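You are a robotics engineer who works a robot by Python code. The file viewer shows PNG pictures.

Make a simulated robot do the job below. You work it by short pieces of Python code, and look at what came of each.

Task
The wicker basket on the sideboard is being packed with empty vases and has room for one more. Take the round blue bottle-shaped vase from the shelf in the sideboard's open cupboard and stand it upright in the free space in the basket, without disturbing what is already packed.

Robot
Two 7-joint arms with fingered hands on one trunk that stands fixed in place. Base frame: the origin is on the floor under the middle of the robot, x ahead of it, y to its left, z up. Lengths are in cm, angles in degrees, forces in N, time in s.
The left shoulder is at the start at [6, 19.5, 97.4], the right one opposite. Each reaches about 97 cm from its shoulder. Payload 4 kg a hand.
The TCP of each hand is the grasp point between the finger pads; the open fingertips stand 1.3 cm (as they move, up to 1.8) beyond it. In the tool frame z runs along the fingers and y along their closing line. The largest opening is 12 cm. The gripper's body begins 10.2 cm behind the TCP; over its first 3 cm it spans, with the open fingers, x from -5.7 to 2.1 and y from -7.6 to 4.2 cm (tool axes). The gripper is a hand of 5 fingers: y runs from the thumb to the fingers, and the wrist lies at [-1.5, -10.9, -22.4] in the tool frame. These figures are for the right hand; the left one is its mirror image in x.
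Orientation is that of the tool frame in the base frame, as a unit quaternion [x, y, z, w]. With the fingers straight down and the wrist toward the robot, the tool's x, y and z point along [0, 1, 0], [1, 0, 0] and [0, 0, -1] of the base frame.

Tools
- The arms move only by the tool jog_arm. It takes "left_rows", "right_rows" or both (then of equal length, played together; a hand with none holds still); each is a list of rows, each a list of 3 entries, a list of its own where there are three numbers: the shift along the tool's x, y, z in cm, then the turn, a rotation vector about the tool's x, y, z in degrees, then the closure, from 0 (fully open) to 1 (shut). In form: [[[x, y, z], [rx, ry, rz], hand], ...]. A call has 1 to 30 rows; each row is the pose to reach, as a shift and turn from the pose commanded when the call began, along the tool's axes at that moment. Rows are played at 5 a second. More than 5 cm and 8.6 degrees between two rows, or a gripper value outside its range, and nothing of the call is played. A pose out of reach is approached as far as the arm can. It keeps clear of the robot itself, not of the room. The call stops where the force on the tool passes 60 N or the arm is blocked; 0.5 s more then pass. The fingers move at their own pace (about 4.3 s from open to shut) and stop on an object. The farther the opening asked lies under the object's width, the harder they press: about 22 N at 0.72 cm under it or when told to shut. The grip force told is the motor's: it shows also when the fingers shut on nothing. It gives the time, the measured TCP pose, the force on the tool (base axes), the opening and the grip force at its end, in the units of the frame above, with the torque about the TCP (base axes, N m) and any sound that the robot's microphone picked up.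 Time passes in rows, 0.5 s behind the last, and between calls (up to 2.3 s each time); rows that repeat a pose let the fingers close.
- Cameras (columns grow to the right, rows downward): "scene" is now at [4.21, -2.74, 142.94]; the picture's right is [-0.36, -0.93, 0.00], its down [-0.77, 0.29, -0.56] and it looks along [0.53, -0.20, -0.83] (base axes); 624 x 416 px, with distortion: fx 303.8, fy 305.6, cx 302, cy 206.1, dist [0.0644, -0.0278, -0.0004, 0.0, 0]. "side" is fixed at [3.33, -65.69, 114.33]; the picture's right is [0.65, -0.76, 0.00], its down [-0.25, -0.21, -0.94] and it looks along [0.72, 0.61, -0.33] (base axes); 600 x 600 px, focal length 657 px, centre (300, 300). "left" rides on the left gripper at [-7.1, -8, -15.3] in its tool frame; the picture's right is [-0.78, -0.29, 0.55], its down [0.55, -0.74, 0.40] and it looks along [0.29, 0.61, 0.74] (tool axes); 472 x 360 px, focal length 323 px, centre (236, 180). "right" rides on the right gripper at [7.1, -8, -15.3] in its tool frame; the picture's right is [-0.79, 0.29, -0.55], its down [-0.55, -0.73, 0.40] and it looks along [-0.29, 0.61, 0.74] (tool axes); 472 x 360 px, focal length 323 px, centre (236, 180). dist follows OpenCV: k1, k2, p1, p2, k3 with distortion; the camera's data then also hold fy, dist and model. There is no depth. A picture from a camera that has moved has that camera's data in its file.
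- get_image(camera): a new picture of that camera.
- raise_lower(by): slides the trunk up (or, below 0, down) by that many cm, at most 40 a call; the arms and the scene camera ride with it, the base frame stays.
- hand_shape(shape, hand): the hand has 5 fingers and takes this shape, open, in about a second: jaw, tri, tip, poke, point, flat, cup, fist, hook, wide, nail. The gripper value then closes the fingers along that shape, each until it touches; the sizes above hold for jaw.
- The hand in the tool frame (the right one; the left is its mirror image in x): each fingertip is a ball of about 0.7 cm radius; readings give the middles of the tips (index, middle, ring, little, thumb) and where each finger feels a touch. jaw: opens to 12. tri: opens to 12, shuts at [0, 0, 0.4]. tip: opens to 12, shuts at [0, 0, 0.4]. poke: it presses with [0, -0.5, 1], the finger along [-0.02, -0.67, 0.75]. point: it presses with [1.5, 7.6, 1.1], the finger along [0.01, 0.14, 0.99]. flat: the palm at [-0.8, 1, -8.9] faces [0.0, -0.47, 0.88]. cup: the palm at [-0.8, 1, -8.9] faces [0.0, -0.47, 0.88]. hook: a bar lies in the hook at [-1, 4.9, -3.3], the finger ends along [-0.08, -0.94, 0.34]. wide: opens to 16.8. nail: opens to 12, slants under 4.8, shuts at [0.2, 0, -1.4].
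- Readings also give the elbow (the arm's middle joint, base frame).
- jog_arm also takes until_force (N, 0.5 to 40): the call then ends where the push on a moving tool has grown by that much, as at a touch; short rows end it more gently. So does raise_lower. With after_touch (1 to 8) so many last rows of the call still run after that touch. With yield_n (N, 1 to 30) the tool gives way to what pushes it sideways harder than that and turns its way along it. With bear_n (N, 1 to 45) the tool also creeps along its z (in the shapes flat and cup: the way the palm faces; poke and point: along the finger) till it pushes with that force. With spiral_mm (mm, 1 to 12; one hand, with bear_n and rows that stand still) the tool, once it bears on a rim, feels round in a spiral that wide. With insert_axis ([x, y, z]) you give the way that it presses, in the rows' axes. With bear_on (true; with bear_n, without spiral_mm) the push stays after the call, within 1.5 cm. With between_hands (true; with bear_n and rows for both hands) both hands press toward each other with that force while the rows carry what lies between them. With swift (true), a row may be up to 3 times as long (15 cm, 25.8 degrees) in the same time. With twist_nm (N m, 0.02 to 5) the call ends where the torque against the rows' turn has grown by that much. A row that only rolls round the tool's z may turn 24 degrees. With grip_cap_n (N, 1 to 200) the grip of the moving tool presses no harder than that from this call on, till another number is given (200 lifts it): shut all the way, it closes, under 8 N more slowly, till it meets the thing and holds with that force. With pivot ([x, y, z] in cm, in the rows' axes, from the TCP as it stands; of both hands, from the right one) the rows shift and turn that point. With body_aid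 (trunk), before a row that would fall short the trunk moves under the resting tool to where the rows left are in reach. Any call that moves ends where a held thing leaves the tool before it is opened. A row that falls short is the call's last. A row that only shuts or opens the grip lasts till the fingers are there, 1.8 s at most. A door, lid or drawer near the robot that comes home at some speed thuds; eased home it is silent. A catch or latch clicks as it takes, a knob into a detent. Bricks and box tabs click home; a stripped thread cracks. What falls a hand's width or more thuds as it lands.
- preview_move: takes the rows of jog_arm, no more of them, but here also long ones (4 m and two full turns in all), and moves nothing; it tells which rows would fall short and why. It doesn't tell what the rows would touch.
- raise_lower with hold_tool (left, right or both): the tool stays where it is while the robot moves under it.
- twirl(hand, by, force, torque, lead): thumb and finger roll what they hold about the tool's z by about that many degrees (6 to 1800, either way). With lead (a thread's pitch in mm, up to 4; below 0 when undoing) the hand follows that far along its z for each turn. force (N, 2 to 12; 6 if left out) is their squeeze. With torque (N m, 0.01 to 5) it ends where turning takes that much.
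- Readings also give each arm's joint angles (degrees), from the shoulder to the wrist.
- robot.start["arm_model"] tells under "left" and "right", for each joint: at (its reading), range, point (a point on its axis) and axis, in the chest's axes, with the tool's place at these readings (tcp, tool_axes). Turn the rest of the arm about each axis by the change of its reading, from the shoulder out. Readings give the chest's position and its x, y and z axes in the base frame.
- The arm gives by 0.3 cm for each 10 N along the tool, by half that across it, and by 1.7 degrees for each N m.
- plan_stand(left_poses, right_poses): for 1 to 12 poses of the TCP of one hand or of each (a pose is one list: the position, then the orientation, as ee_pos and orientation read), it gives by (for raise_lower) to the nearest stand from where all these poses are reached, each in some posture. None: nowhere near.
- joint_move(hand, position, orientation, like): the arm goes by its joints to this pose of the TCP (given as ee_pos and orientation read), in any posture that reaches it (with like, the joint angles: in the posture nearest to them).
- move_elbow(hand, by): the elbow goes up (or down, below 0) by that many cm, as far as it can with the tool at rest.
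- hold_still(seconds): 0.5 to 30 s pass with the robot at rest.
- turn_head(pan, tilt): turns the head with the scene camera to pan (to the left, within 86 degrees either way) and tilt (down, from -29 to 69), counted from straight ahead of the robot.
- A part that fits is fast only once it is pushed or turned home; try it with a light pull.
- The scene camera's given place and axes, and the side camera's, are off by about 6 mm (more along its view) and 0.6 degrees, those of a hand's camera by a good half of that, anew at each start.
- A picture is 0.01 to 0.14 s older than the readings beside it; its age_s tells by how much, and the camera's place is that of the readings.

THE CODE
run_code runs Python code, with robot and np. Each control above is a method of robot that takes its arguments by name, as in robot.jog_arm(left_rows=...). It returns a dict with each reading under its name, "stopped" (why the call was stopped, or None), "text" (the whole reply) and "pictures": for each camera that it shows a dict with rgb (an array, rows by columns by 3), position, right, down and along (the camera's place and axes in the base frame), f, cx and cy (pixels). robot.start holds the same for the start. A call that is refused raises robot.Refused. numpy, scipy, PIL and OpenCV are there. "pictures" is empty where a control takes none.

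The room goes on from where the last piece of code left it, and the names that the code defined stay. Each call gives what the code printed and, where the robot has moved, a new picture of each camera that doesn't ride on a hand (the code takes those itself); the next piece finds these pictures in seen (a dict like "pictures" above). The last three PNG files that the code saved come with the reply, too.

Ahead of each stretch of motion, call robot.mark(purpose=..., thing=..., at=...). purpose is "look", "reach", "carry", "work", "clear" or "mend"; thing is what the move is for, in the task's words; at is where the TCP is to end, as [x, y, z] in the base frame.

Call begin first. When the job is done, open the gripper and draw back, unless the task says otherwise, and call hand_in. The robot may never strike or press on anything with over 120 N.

Request:
begin()

```text
The code runs in /workdir/runs/start0.
time: 0.0
left_ee_pos: [59.87, 1.53, 107.3]
left_orientation: [0.708, 0.707, -0.001, 0.0]
left_force: [0.1, 0.4, 0.2]
left_torque: [-0.01, 0.01, -0.02]
left_finger_gap: 11.97
left_grasp_force: 0.0
left_shape: jaw
left_fingertips: [[-0.61, 6.69, 0.53], [1.08, 6.77, 0.5], [2.77, 6.8, 0.0], [4.29, 6.92, -1.82], [-0.01, -6.69, 0.23]]
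left_joint angles: [-2.5, 23.6, 33.2, 79.5, 127.3, -63.4, -138.3]
left_elbow: [22.67, 27.36, 127.71]
right_ee_pos: [48.92, -37.63, 106.0]
right_orientation: [0.707, 0.707, 0.0, 0.0]
right_force: [-0.1, -0.2, -0.3]
right_torque: [0.02, 0.0, 0.0]
right_finger_gap: 12.0
right_grasp_force: 0.1
right_shape: jaw
right_fingertips: [[0.65, 6.71, 0.5], [-1.08, 6.64, 0.55], [-2.83, 6.76, -0.04], [-4.31, 6.89, -1.79], [-0.04, -6.74, 0.17]]
right_joint angles: [13.3, -11.7, 8.7, 109.8, -16.9, 43.5, -2.6]
right_elbow: [2.88, -30.48, 131.13]
trunk travel left (down, up): [-39.6, 19.4]
chest position: [0.08, -0.0, 97.39]
chest axes: [[1.0, 0.0, -0.0014], [0.0, 1.0, 0.0006], [0.0014, -0.0006, 1.0]]
head pan, tilt: [-20.8, 55.5]
at 0 s; pictures: scene, side
```

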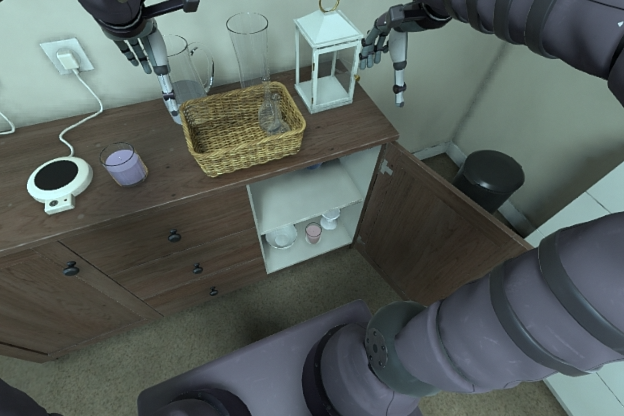

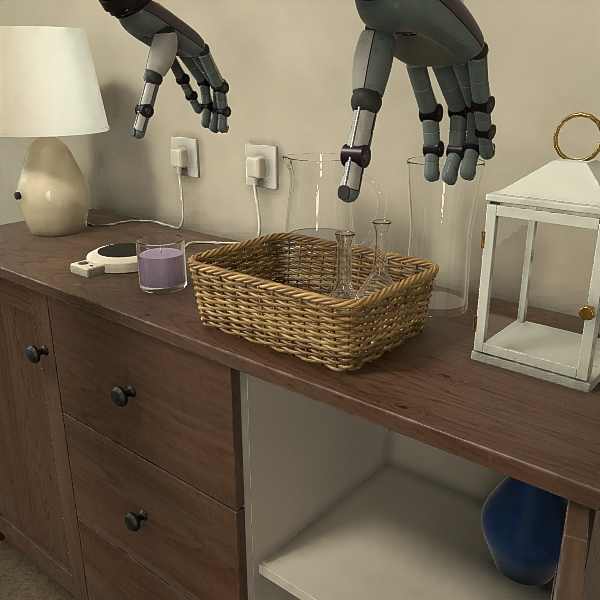

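```python
import json, pickle
from PIL import Image
s=robot.start
print({k:v for k,v in s.items() if k not in('pictures','text')})
P={}
for c in ['scene','side','left','right']:
    r=robot.get_image(camera=c)
    p=r['pictures'][c]; P[c]=p
    print(c,{k:v for k,v in p.items() if k!='rgb'})
def save(p,name,box=None,sc=2):
    im=Image.fromarray(np.asarray(p['rgb'],dtype=np.uint8))
    if box: im=im.crop(box)
    im=im.resize((int(im.width*sc),int(im.height*sc)),Image.LANCZOS); im.save(name)
save(P['scene'],'scene0.png',sc=2.5)
save(P['left'],'left0.png');save(P['right'],'right0.png')
```

```text
{'stopped': None, 'time': 0.0, 'left_ee_pos': [59.87, 1.53, 107.3], 'left_orientation': [0.708, 0.707, -0.001, 0.0], 'left_force': [0.1, 0.4, 0.2], 'left_torque': [-0.01, 0.01, -0.02], 'left_finger_gap': 11.97, 'left_grasp_force': 0.0, 'left_shape': 'jaw', 'left_fingertips': [[-0.61, 6.69, 0.53], [1.08, 6.77, 0.5], [2.77, 6.8, 0.0], [4.29, 6.92, -1.82], [-0.01, -6.69, 0.23]], 'left_joint angles': [-2.5, 23.6, 33.2, 79.5, 127.3, -63.4, -138.3], 'left_elbow': [22.67, 27.36, 127.71], 'right_ee_pos': [48.92, -37.63, 106.0], 'right_orientation': [0.707, 0.707, 0.0, 0.0], 'right_force': [-0.1, -0.2, -0.3], 'right_torque': [0.02, 0.0, 0.0], 'right_finger_gap': 12.0, 'right_grasp_force': 0.1, 'right_shape': 'jaw', 'right_fingertips': [[0.65, 6.71, 0.5], [-1.08, 6.64, 0.55], [-2.83, 6.76, -0.04], [-4.31, 6.89, -1.79], [-0.04, -6.74, 0.17]], 'right_joint angles': [13.3, -11.7, 8.7, 109.8, -16.9, 43.5, -2.6], 'right_elbow': [2.88, -30.48, 131.13], 'trunk travel left (down, up)': [-39.6, 19.4], 'chest position': [0.08, -0.0, 97.39], 'chest axes': [[1.0, 0.0, -0.0014], [0.0, 1.0, 0.0006], [0.0014, -0.0006, 1.0]], 'head pan, tilt': [-20.8, 55.5], 'arm_model': {'left': {'at': [-2.48, 23.63, 33.24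, 79.47, 127.28, -63.39, -138.27], 'range': [[-129.0, 129.0], [-84.0, 118.0], [-147.0, 147.0], [2.0, 147.0], [-164.0, 164.0], [-115.0, 115.0], [-172.0, 172.0]], 'point': [[5.88, 13.81, -15.58], [5.86, 19.52, 0.03], [10.08, 22.67, 9.19], [22.72, 27.54, 30.14], [32.77, 22.37, 33.95], [48.63, 3.21, 32.45], [52.85, 3.21, 26.87]], 'axis': [[-0.0013, 0.3434, 0.9392], [0.0438, 0.9383, -0.343], [-0.3993, -0.2983, -0.867], [0.5386, 0.6889, -0.4851], [-0.8025, 0.5949, -0.046], [-0.5306, -0.7467, -0.401], [-0.6035, 0.0006, 0.7974]], 'slides': [False, False, False, False, False, False, False], 'tcp': [59.54, 1.69, 10.11], 'tool_axes': [[-0.0002, 1.0, -0.0009], [1.0, 0.0002, 0.0021], [0.0021, -0.0009, -1.0]]}, 'right': {'at': [13.29, -11.69, 8.72, 109.85, -16.91, 43.51, -2.62], 'range': [[-129.0, 129.0], [-84.0, 118.0], [-147.0, 147.0], [2.0, 147.0], [-164.0, 164.0], [-115.0, 115.0], [-172.0, 172.0]], 'point': [[5.88, -13.72, -15.57], [5.86, -19.41, 0.05], [3.76, -22.49, 9.94], [2.54, -30.2, 33.63], [14.25, -31.77, 35.31], [37.73, -39.02, 31.2], [41.95, -39.02, 25.62]], 'axis': [[0.0013, 0.3424, -0.9396], [0.2294, 0.9144, 0.3335], [-0.1986, -0.2915, 0.9357], [0.0823, 0.9464, 0.3123], [0.986, -0.0318, -0.1635], [0.0366, 0.999, 0.0266], [0.6033, -0.0009, -0.7975]], 'slides': [False, False, False, False, False, False, False], 'tcp': [48.63, -37.54, 8.85], 'tool_axes': [[0.0001, 1.0, -0.001], [1.0, -0.0001, 0.0019], [0.0019, -0.001, -1.0]]}}}
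scene {'position': array([  4.21,  -2.74, 142.94]), 'right': array([-0.3551, -0.9348,  0.    ]), 'down': array([-0.7715,  0.2931, -0.5647]), 'along': array([ 0.5279, -0.2005, -0.8253]), 'f': 303.8, 'cx': 302.0, 'cy': 206.1, 'fy': 305.6, 'dist': array([ 0.0644, -0.0278, -0.0004,  0.    ,  0.    ]), 'model': 'radial', 'age_s': 0.048}
side {'position': array([  3.33, -65.69, 114.33]), 'right': array([ 0.647 , -0.7625,  0.    ]), 'down': array([-0.2533, -0.2149, -0.9432]), 'along': array([ 0.7192,  0.6102, -0.3322]), 'f': 657.1, 'cx': 300.0, 'cy': 300.0, 'age_s': 0.024}
left {'position': array([ 51.91,  -5.46, 122.79]), 'right': array([-0.2901, -0.7856, -0.5466]), 'down': array([-0.7367,  0.5478, -0.3965]), 'along': array([ 0.6109,  0.2876, -0.7376]), 'f': 323.3, 'cx': 236.0, 'cy': 180.0, 'age_s': 0.048}
right {'position': array([ 41.01, -30.59, 121.37]), 'right': array([ 0.2913, -0.7852,  0.5467]), 'down': array([-0.7353, -0.5492, -0.3971]), 'along': array([ 0.612 , -0.2863, -0.7372]), 'f': 323.3, 'cx': 236.0, 'cy': 180.0, 'age_s': 0.03}
at 0 s; pictures: scene0.png, left0.png, right0.png
```

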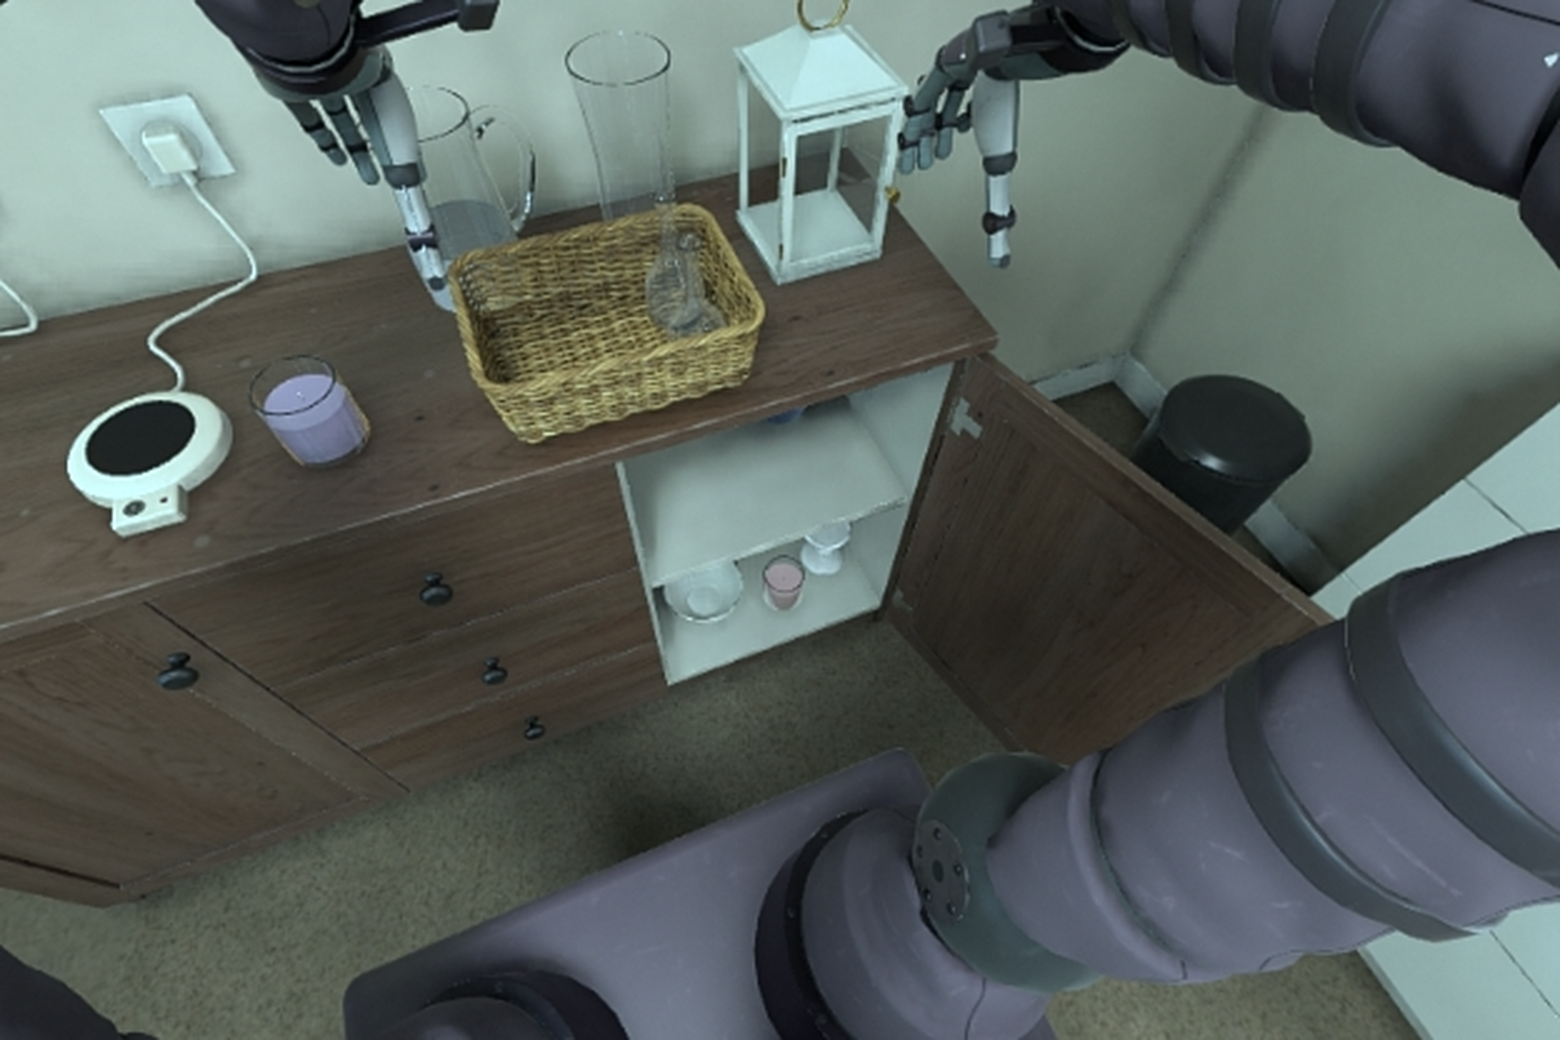

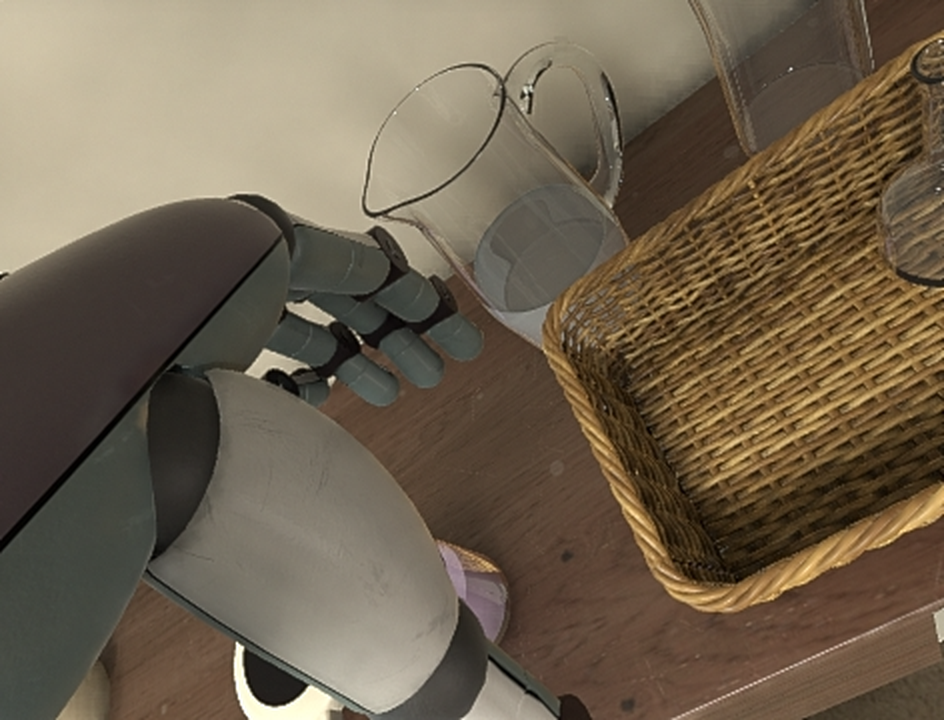

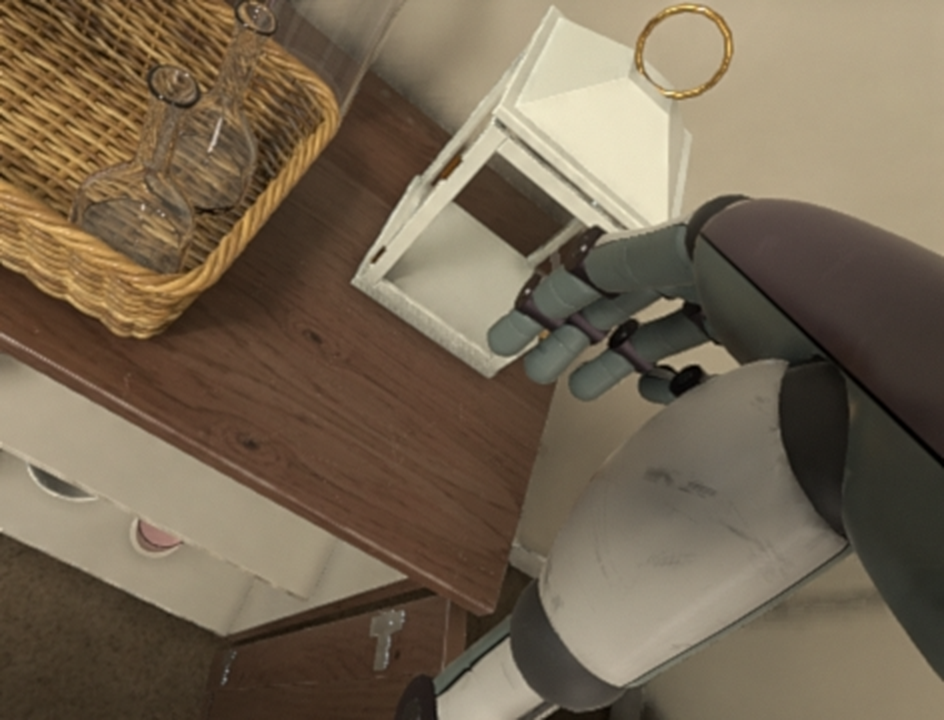

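```python
save(P['side'],'side0.png',sc=2.5)
def savegam(p,name,box,sc,g=0.6):
    a=np.asarray(p['rgb'],dtype=float)/255
    im=Image.fromarray((a**g*255).astype(np.uint8)).crop(box)
    im=im.resize((int(im.width*sc),int(im.height*sc)),Image.BICUBIC); im.save(name)
savegam(P['side'],'side0v.png',(450,440,600,600),7)
savegam(P['scene'],'scene0c.png',(230,120,430,290),7,0.8)
```

```text
at 0 s; pictures: side0.png, side0v.png, scene0c.png
```

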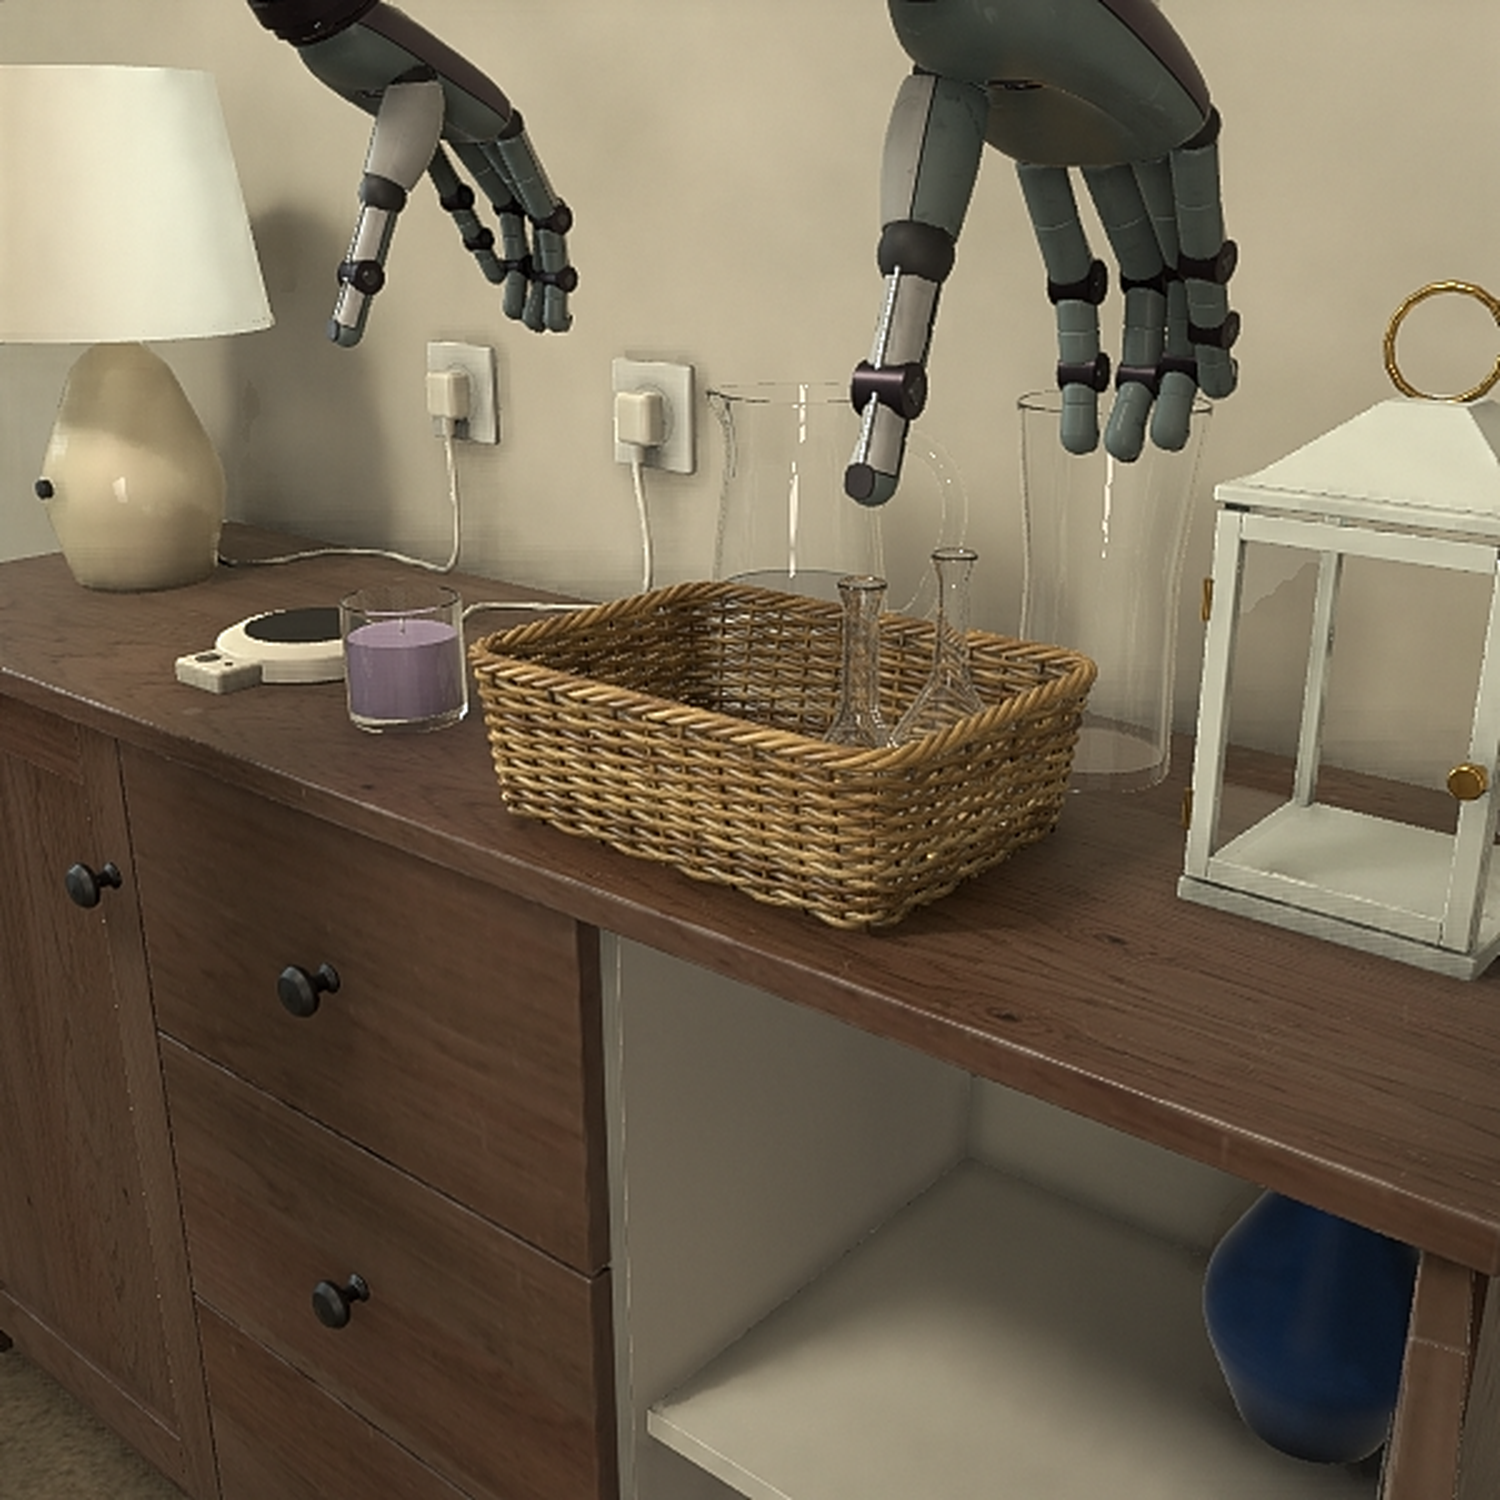

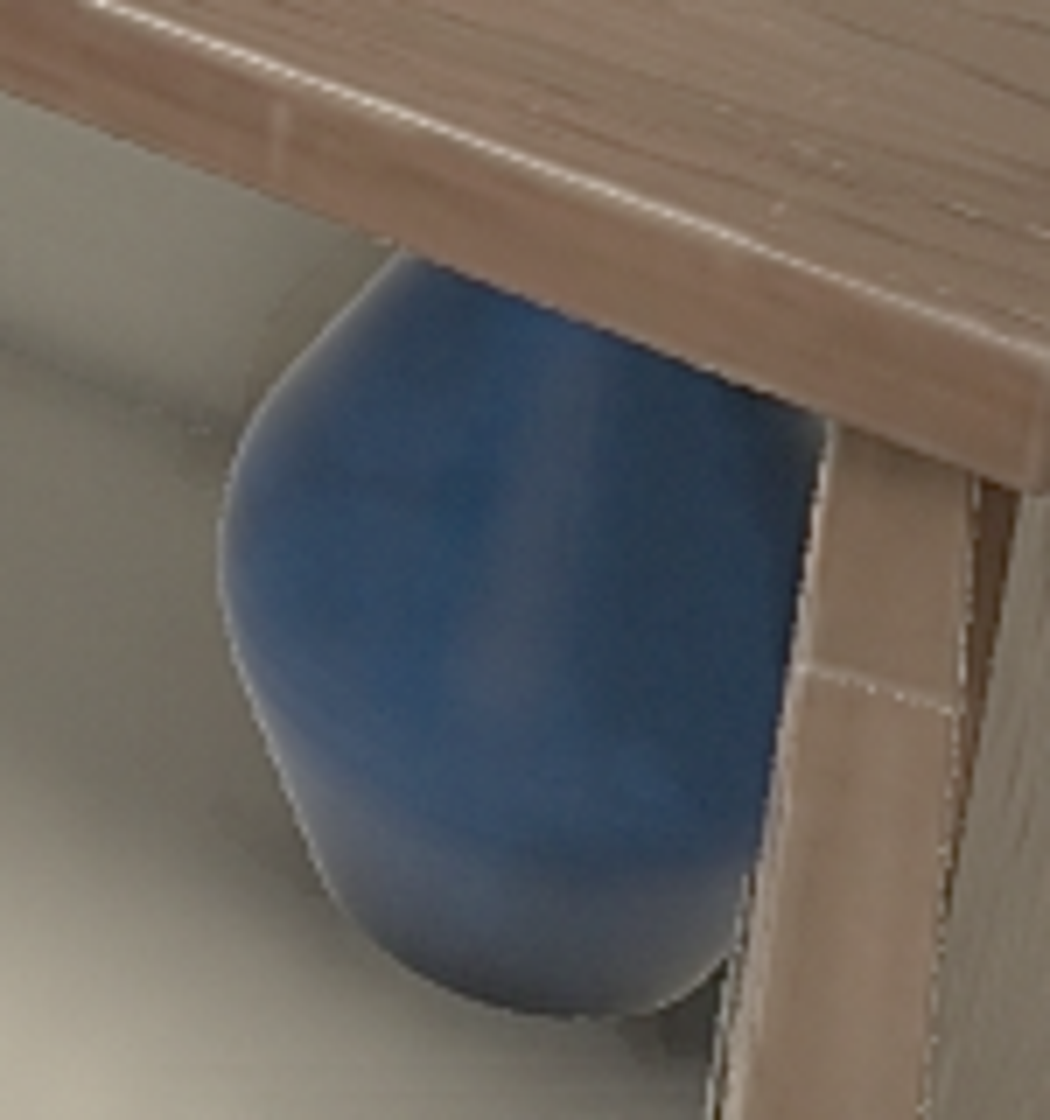

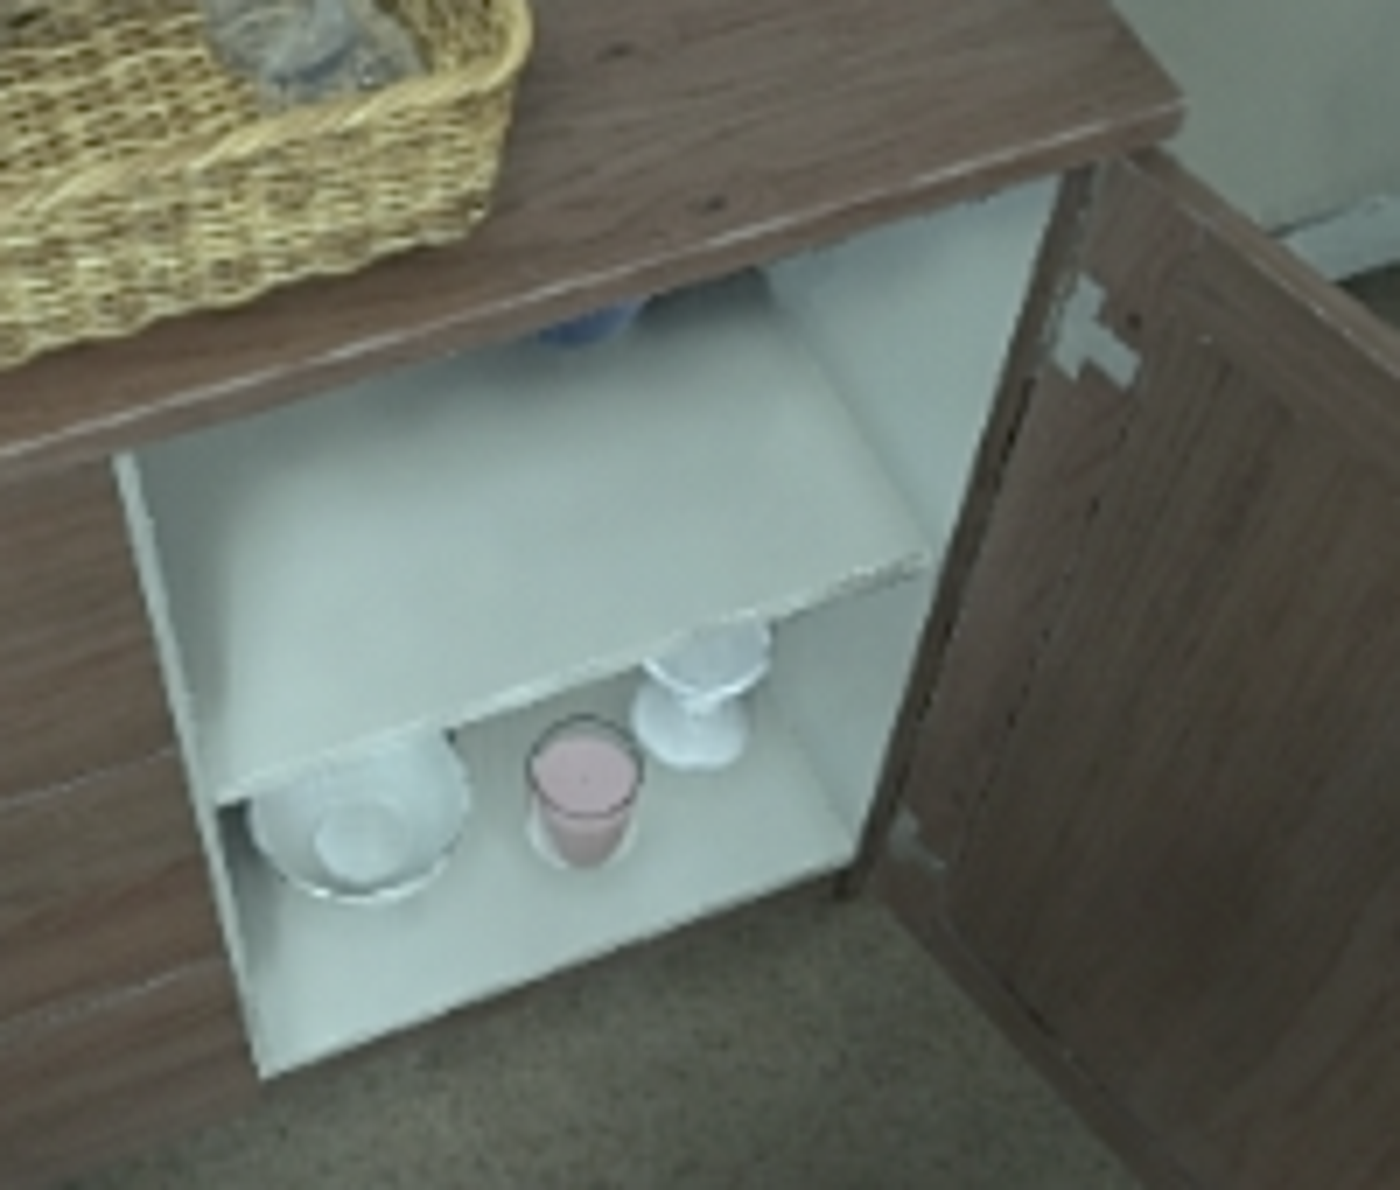

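```python
import cv2
from scipy.spatial.transform import Rotation as Rot
def ray(p,u,v):
    fx=p['f']; fy=p.get('fy',fx)
    if 'dist' in p:
        K=np.array([[fx,0,p['cx']],[0,fy,p['cy']],[0,0,1.]])
        x,y=cv2.undistortPoints(np.array([[[u,v]]],float),K,np.array(p['dist'],float))[0,0]
    else: x=(u-p['cx'])/fx; y=(v-p['cy'])/fy
    d=np.array(p['along'])+x*np.array(p['right'])+y*np.array(p['down'])
    return np.array(p['position'],float),d/np.linalg.norm(d)
def proj(p,X):
    X=np.atleast_2d(X)-np.array(p['position'])
    z=X@p['along']; x=X@p['right']/z; y=X@p['down']/z
    if 'dist' in p:
        k1,k2,p1,p2,k3=p['dist']; r2=x*x+y*y; k=1+k1*r2+k2*r2*r2+k3*r2**3
        x,y=x*k+2*p1*x*y+p2*(r2+2*x*x), y*k+p1*(r2+2*y*y)+2*p2*x*y
    return np.c_[p['cx']+p['f']*x,p['cy']+p.get('fy',p['f'])*y]
def tri(obs):
    A=np.zeros((3,3));b=np.zeros(3);rs=[]
    for p,u,v in obs:
        o,d=ray(p,u,v);M=np.eye(3)-np.outer(d,d);A+=M;b+=M@o;rs.append((o,M))
    X=np.linalg.solve(A,b)
    return X.round(2),[round(float(np.linalg.norm(M@(X-o))),2) for o,M in rs]
def onz(p,u,v,z):
    o,d=ray(p,u,v);return o+d*(z-o[2])/d[2]
SC,SD,L,R=P['scene'],P['side'],P['left'],P['right']
sc7=lambda a,b:(SC,a/7+230,b/7+120)
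sc=lambda a,b:(SC,a/2.5,b/2.5)
sd=lambda a,b:(SD,a/2.5,b/2.5)
sd7=lambda a,b:(SD,a/7+450,b/7+440)
rr=lambda a,b:(R,a/2,b/2)
ll=lambda a,b:(L,a/2,b/2)
F={'knot1':[sd(1003,1016),sc7(710,204),rr(248,443)],
'knot2':[sd(1113,939),sc7(615,50),rr(312,335)],
'shelfFL':[sd(650,1410),sc7(215,790)],
'shelfFR':[rr(307,592),sc7(930,550)],
'lanFL':[sd(1178,897),sc(779,285),rr(352,285)],
'lanFR':[sd(1472,981),sc(882,257),rr(490,377)],
'topFR':[sc7(1183,98),rr(492,612),sd7(1045,365)],
'gv1':[sd(862,583),rr(174,86),sc(688,243)],
'gv2':[sd(954,555),rr(256,17),ll(932,62)],
'knob1':[sd(297,992),sc(436,595)],
'knob2':[sd(330,1303),sc(495,677)],
'knob0':[sd(82,887),sc(178,678)],
'spot':[ll(567,555),sc(418,414)],
'ring':[sd(1446,340),rr(684,50)],
'botFR':[sc7(855,860),rr(222,637)],
'spout':[sd(708,391),ll(366,213)],
'thumbR':[sd(870,483),sc(1000,258)],
'thumbL':[sd(345,333),sc(438,283)],
}
for k,v in F.items(): print(k,*tri(v))
```

```text
knot1 [ 59.01 -33.35  80.  ] [0.44, 0.88, 0.9]
knot2 [ 68.96 -33.22  79.89] [0.38, 0.84, 0.89]
shelfFL [62.08 -8.15 42.66] [0.4, 0.4]
shelfFR [ 62.31 -51.71  43.35] [0.63, 0.63]
lanFL [ 74.95 -33.65  80.09] [0.43, 0.88, 1.03]
lanFR [ 75.03 -47.84  80.29] [0.43, 0.85, 0.9]
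topFR [ 57.2  -54.4   80.12] [1.08, 0.96, 0.55]
gv1 [ 66.43 -19.89  95.46] [0.48, 0.92, 0.68]
gv2 [ 73.2  -20.57  95.87] [0.38, 0.5, 0.15]
knob1 [56.09 16.45 65.4 ] [0.34, 0.34]
knob2 [56.11 16.41 41.61] [0.29, 0.29]
knob0 [55.93 42.78 65.05] [0.32, 0.32]
spot [67.26 10.19 82.02] [0.93, 0.93]
ring [ 80.41 -40.94 107.48] [0.23, 0.23]
botFR [ 60.06 -51.48   9.28] [1.11, 1.11]
spout [ 83.8    5.95 101.07] [0.18, 0.18]
thumbR [ 42.86 -37.05 105.85] [0.3, 0.3]
thumbL [ 53.43   2.56 107.03] [0.18, 0.18]
at 0 s; pictures: none, as the robot has not moved
```

```python
from PIL import ImageDraw
def tips(r,h):
    Rm=Rot.from_quat(r[h+'_orientation']).as_matrix()
    return np.array(r[h+'_ee_pos'])+np.array(r[h+'_fingertips'])@Rm.T
def crop(p,box,sc,pts=None,g=0.8,lines=None):
    a=np.asarray(p['rgb'],dtype=float)/255
    im=Image.fromarray((a**g*255).astype(np.uint8)).crop(box)
    im=im.resize((int(im.width*sc),int(im.height*sc)),Image.BICUBIC)
    d=ImageDraw.Draw(im)
    if pts is not None:
        for u,v in proj(p,pts):
            x=(u-box[0])*sc;y=(v-box[1])*sc
            d.ellipse([x-2,y-2,x+2,y+2],fill=(255,0,0))
    if lines is not None:
        for ln in lines:
            q=(proj(p,ln)-box[:2])*sc
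            d.line([tuple(t) for t in q],fill=(255,0,0),width=1)
    return im
def hcat(ims,name):
    W=sum(i.width for i in ims);H=max(i.height for i in ims)
    o=Image.new('RGB',(W,H));x=0
    for i in ims:o.paste(i,(x,0));x+=i.width
    o.save(name)
T=np.r_[tips(s,'left'),tips(s,'right')]
hcat([crop(SD,(120,80,240,160),5,T),crop(SD,(325,110,505,220),5,T)],'a.png')
hcat([crop(SC,(110,40,200,130),8,T),crop(SC,(340,30,430,120),8,T)],'b.png')
hcat([crop(L,(130,120,260,230),5,T[:5]),crop(R,(230,120,360,230),5,T[5:])],'c.png')
```

```text
at 0 s; pictures: a.png, b.png, c.png
```

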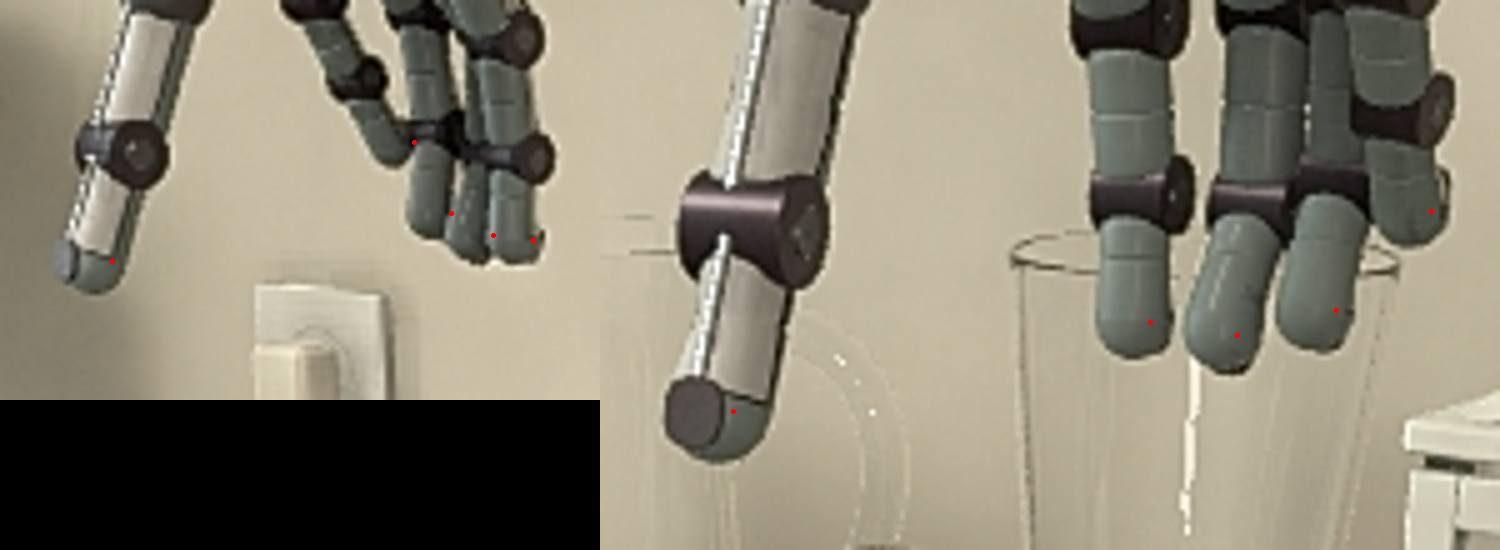

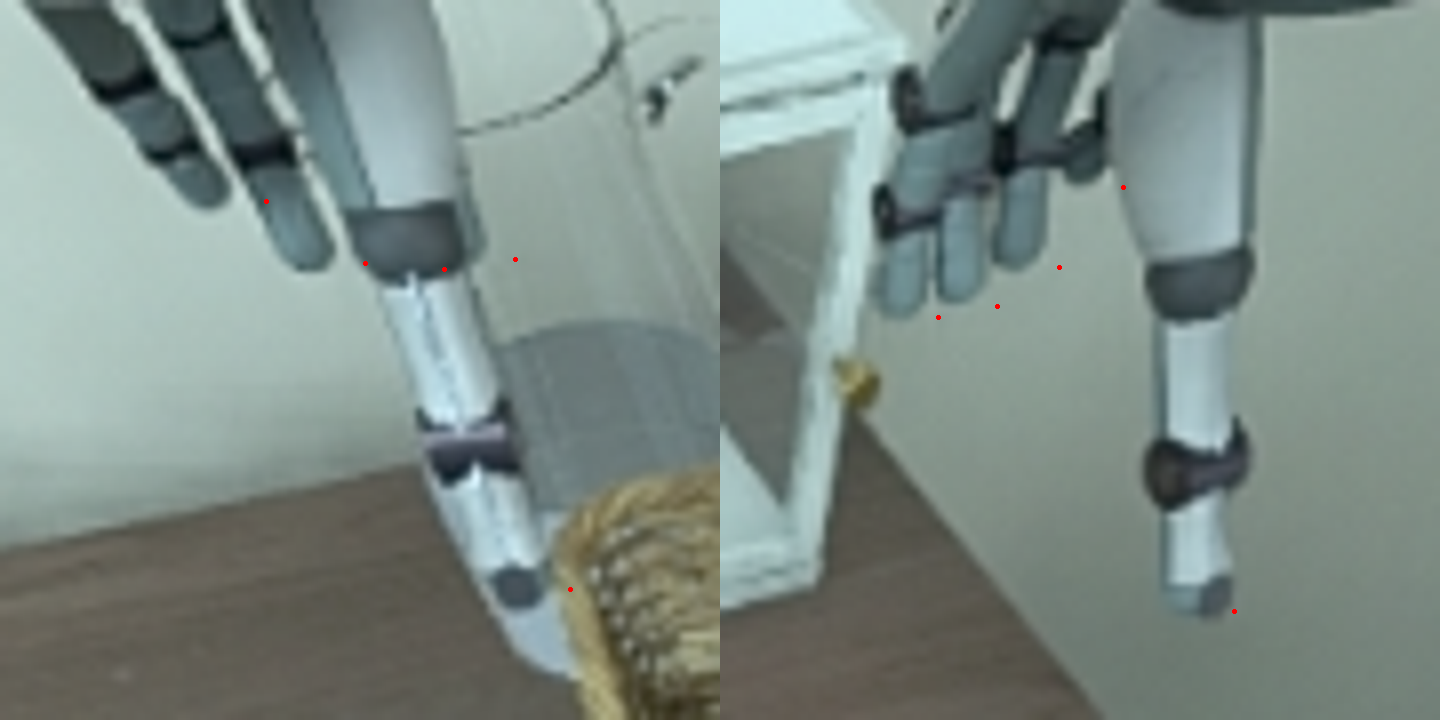

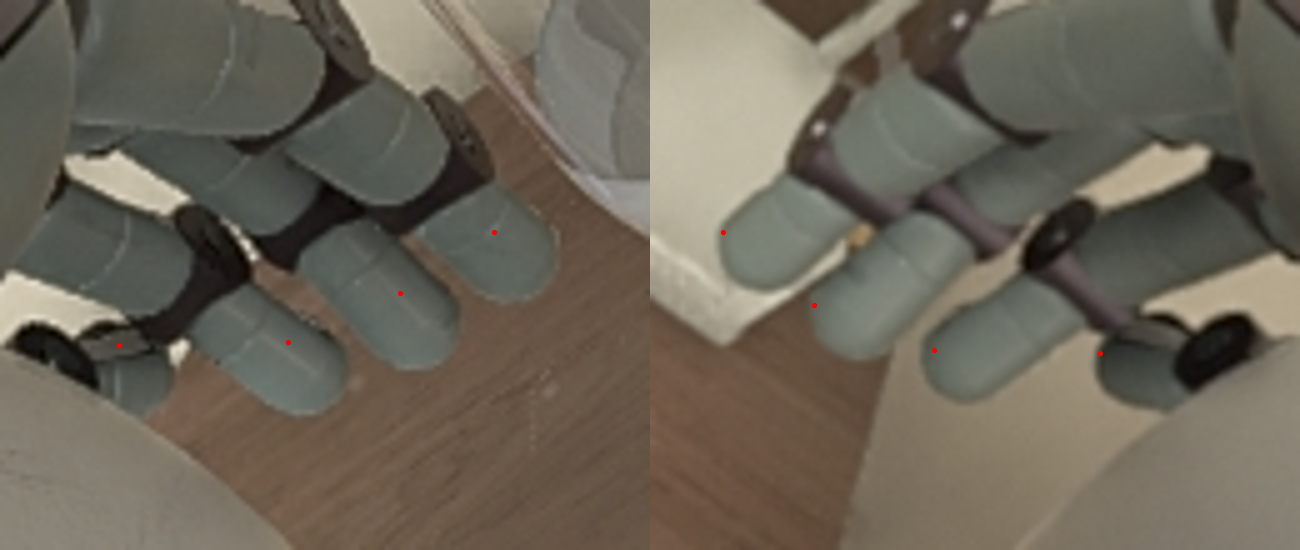

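```python
from scipy.optimize import least_squares
for c in P: P[c]['name']=c
def corr(p,x):
    M=np.c_[p['right'],p['down'],p['along']]
    U,_,Vt=np.linalg.svd(M);M=U@Vt
    q=dict(p);q['position']=np.array(p['position'])+M@x[:3]
    M2=M@Rot.from_rotvec(np.radians(x[3:6])).as_matrix()
    q['right'],q['down'],q['along']=M2.T
    return q
known=[]
def K(p,box,sc_,xo,X,a,b): known.append((p,(a-xo)/sc_+box[0],b/sc_+box[1],X))
for i,a,b in [(4,94,264),(3,392,144),(2,431,215),(0,515,241)]:K(SD,(120,80),5,0,T[i],a,b)
for i,a,b in [(9,718,413),(5,1133,322),(6,1223,337),(7,1316,314),(8,1410,210)]:K(SD,(325,110),5,600,T[i],a,b)
for i,a,b in [(4,517,580),(3,205,185),(2,307,245)]:K(SC,(110,40),8,0,T[i],a,b)
for i,a,b in [(9,1195,588),(5,901,294),(6,960,279),(7,1017,246),(8,1083,163)]:K(SC,(340,30),8,720,T[i],a,b)
for i,a,b in [(0,510,254),(1,413,322),(2,302,369)]:K(L,(130,120),5,0,T[i],a,b)
for i,a,b in [(5,766,244),(6,859,313),(7,967,357)]:K(R,(230,120),5,650,T[i],a,b)
FF={k:v for k,v in F.items() if k not in('thumbR','thumbL')}
names=['scene','side','left','right']
def bundle(FF,known,extra=None):
    keys=list(FF)
    x0=np.r_[np.zeros(24),np.concatenate([tri(FF[k])[0] for k in keys])]
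    def res(x):
        C={n:x[6*i:6*i+6] for i,n in enumerate(names)};cache={}
        def cam(p):
            if id(p) not in cache: cache[id(p)]=corr(p,C[p['name']])
            return cache[id(p)]
        out=[]
        for n in names:
            k=1 if n in('scene','side') else .6
            out+=list(C[n]/(np.array([.45,.45,.7,.45,.45,.45])*k))
        for p,u,v,X in known: out+=list((proj(cam(p),X)[0]-[u,v])/1.0)
        pts={k:x[24+3*i:27+3*i] for i,k in enumerate(keys)}
        for k in keys:
            for p,u,v in FF[k]: out+=list((proj(cam(p),pts[k])[0]-[u,v])/1.0)
        zs=np.array([pts[k][2] for k in['knot1','knot2','lanFL','lanFR','spot']]); out+=list((zs-zs.mean())/.15)
        out+=[(pts['knob1'][0]-pts['knob2'][0])/.15,(pts['knob1'][1]-pts['knob2'][1])/.15,(pts['shelfFL'][2]-pts['shelfFR'][2])/.3]
        return np.array(out)
    sol=least_squares(res,x0,loss='soft_l1')
    C={n:sol.x[6*i:6*i+6] for i,n in enumerate(names)}
    return C,{k:sol.x[24+3*i:27+3*i] for i,k in enumerate(keys)},sol
C,pts,sol=bundle(FF,known)
for n in names:print(n,C[n].round(2))
print(np.abs(sol.fun).max(),sol.fun.std())
fix=lambda p:corr(p,C[p['name']])
for k in pts:print(k,pts[k].round(2),tri([(fix(p),u,v) for p,u,v in FF[k]])[1])
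```

```text
scene [ 0.47  0.02  0.31 -0.3   0.39  0.42]
side [-0.06 -0.08 -0.04 -0.05  0.32  0.2 ]
left [-0.17 -0.32  0.35  0.05 -0.14  0.15]
right [-0.56 -0.12 -0.18  0.05  0.    0.27]
2.0782506927459816 0.4573352982701521
knot1 [ 58.47 -33.56  80.07] [0.05, 0.09, 0.05]
knot2 [ 68.31 -33.51  80.04] [0.06, 0.07, 0.11]
shelfFL [61.16 -9.14 43.46] [0.02, 0.02]
shelfFR [ 61.7  -51.54  43.43] [0.34, 0.34]
lanFL [ 74.31 -33.97  80.16] [0.01, 0.03, 0.03]
lanFR [ 74.53 -48.1   80.14] [0.03, 0.07, 0.08]
topFR [ 56.62 -54.64  79.88] [0.23, 0.16, 0.11]
gv1 [ 65.54 -20.42  95.75] [0.03, 0.07, 0.05]
gv2 [ 73.71 -20.36  95.68] [0.02, 0.05, 0.03]
knob1 [55.51 15.16 65.93] [0.0, 0.0]
knob2 [55.52 15.16 42.47] [0.09, 0.09]
knob0 [55.56 41.2  65.61] [0.01, 0.01]
spot [68.3  10.12 80.14] [0.17, 0.17]
ring [ 81.65 -40.92 107.14] [0.01, 0.01]
botFR [ 59.66 -51.8    7.97] [0.03, 0.03]
spout [ 84.81   6.09 100.92] [0.08, 0.08]
at 0 s; pictures: none, as the robot has not moved
```

```python
def oz(o,z): return onz(fix(o[0]),o[1],o[2],z).round(2)
def ox(o,x):
    a,d=ray(fix(o[0]),o[1],o[2]);return (a+d*(x-a[0])/d[0]).round(2)
def t2(obs): return tri([(fix(p),u,v) for p,u,v in obs])
foot=[oz(sd7(a,b),43.45) for a,b in [(340,905),(375,950),(430,988),(500,1012),(570,1020),(650,1010),(700,985),(725,958)]]+[oz(sc7(a,b),43.45) for a,b in [(540,340),(580,349),(615,340)]]
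foot=np.array(foot);print(foot)
def circ(Q):
    A=np.c_[2*Q[:,:2],np.ones(len(Q))];b=(Q[:,:2]**2).sum(1);x=np.linalg.lstsq(A,b,rcond=None)[0]
    return x[:2],np.sqrt(x[2]+x[0]**2+x[1]**2)
print(circ(foot[1:8]))
print('back left shelf',oz(sd(968,1158),43.45))
print('top edge',[oz(o,80.1) for o in [sd7(100,0),sd7(750,245),sd(0,668),sd(250,760),sc(0,628),sc(400,515)]])
print('under edge',[ox(o,56.4) for o in [sd7(0,92),sd7(410,250),sd7(830,420),sd7(1030,492),sd(600,925)]])
print('door top',[oz(o,77.2) for o in [sc(985,355),sc(1330,615),sc(1310,622),sc(975,362)]])
print('door bottom',[oz(o,6.5) for o in [sc(890,622),sc(1015,750)]])
print('door side',[oz(o,77.2) for o in [sd7(830,430),sd7(975,480),sd7(715,1115),sd7(925,1115)]])
print('base', [[oz(o,z) for o in [sc(900,748),sc(350,980)]] for z in(15,25,35)])
# basket rim corners
print('rim FL',t2([sd(478,648),sc(488,388),ll(700,598)]))
print('rim FR',t2([sd(872,758),sc(752,325),rr(172,292)]))
print('rim BR',t2([sd(1090,662),sc(700,209),rr(328,103)]))
print('rim BL',t2([sd(705,590),sc(457,265),ll(555,315)]))
# top view
def ortho(p,z,xr=(50,100),yr=(-60,30),k=12):
    xs=np.arange(xr[1],xr[0],-1/k);ys=np.arange(yr[1],yr[0],-1/k)
    Y,X=np.meshgrid(ys,xs);uv=proj(fix(p),np.c_[X.ravel(),Y.ravel(),np.full(X.size,z)])-0.5
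    im=cv2.remap(np.asarray(p['rgb'],np.uint8),uv[:,0].reshape(X.shape).astype('f4'),uv[:,1].reshape(X.shape).astype('f4'),cv2.INTER_CUBIC)
    im=Image.fromarray(im);d=ImageDraw.Draw(im)
    for x in range(xr[0],xr[1]+1,5):
        d.line([(0,(xr[1]-x)*k),(im.width,(xr[1]-x)*k)],fill=(0,255,255));d.text((2,(xr[1]-x)*k),str(x))
    for y in range(yr[0],yr[1]+1,5):
        d.line([((yr[1]-y)*k,0),((yr[1]-y)*k,im.height)],fill=(0,255,255));d.text(((yr[1]-y)*k+2,2),str(y))
    return im
hcat([ortho(p,90,(55,85),(-30,10),14) for p in (SC,L,R)],'a.png')
hcat([ortho(p,80.8,(55,85),(-30,10),14) for p in (SC,L,R)],'b.png')
```

```text
[[ 83.31 -37.37  43.45]
 [ 82.53 -38.49  43.45]
 [ 82.22 -39.83  43.45]
 [ 82.5  -41.23  43.45]
 [ 83.22 -42.43  43.45]
 [ 84.56 -43.6   43.45]
 [ 85.93 -44.14  43.45]
 [ 87.04 -44.26  43.45]
 [ 83.86 -36.94  43.45]
 [ 82.31 -38.95  43.45]
 [ 82.19 -41.23  43.45]]
(array([ 86.76717298, -39.75183313]), np.float64(4.4787175666755905))
back left shelf [96.37 -9.21 43.45]
top edge [array([ 56.51, -41.96,  80.1 ]), array([ 56.45, -51.03,  80.1 ]), array([56.49, 50.61, 80.1 ]), array([56.61, 19.34, 80.1 ]), array([56.52, 47.07, 80.1 ]), array([56.27, 13.72, 80.1 ])]
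under edge [array([ 56.4 , -40.64,  78.13]), array([ 56.4 , -46.73,  78.17]), array([ 56.4 , -52.32,  78.08]), array([ 56.4 , -54.75,  78.17]), array([ 56.4 , -11.17,  78.27])]
door top [array([ 56.88, -53.64,  77.2 ]), array([ 15.46, -65.42,  77.2 ]), array([ 15.54, -63.19,  77.2 ]), array([ 56.31, -51.95,  77.2 ])]
door bottom [array([ 56.69, -52.59,   6.5 ]), array([ 26.53, -61.77,   6.5 ])]
door side [array([ 57.48, -52.07,  77.2 ]), array([ 57.62, -53.85,  77.2 ]), array([ 44.86, -55.18,  77.2 ]), array([ 46.29, -56.89,  77.2 ])]
base [[array([ 32.22, -40.45,  15.  ]), array([32.11, 46.87, 15.  ])], [array([ 30.02, -37.54,  25.  ]), array([29.92, 42.95, 25.  ])], [array([ 27.83, -34.62,  35.  ]), array([27.74, 39.02, 35.  ])]]
rim FL (array([59.9 ,  1.43, 89.75]), [0.19, 0.32, 0.27])
rim FR (array([ 59.89, -25.11,  89.16]), [0.38, 0.4, 0.33])
rim BR (array([ 78.73, -25.59,  89.81]), [0.23, 0.16, 0.36])
rim BL (array([78.99,  1.3 , 89.49]), [0.16, 0.19, 0.33])
at 0 s; pictures: a.png, b.png
```

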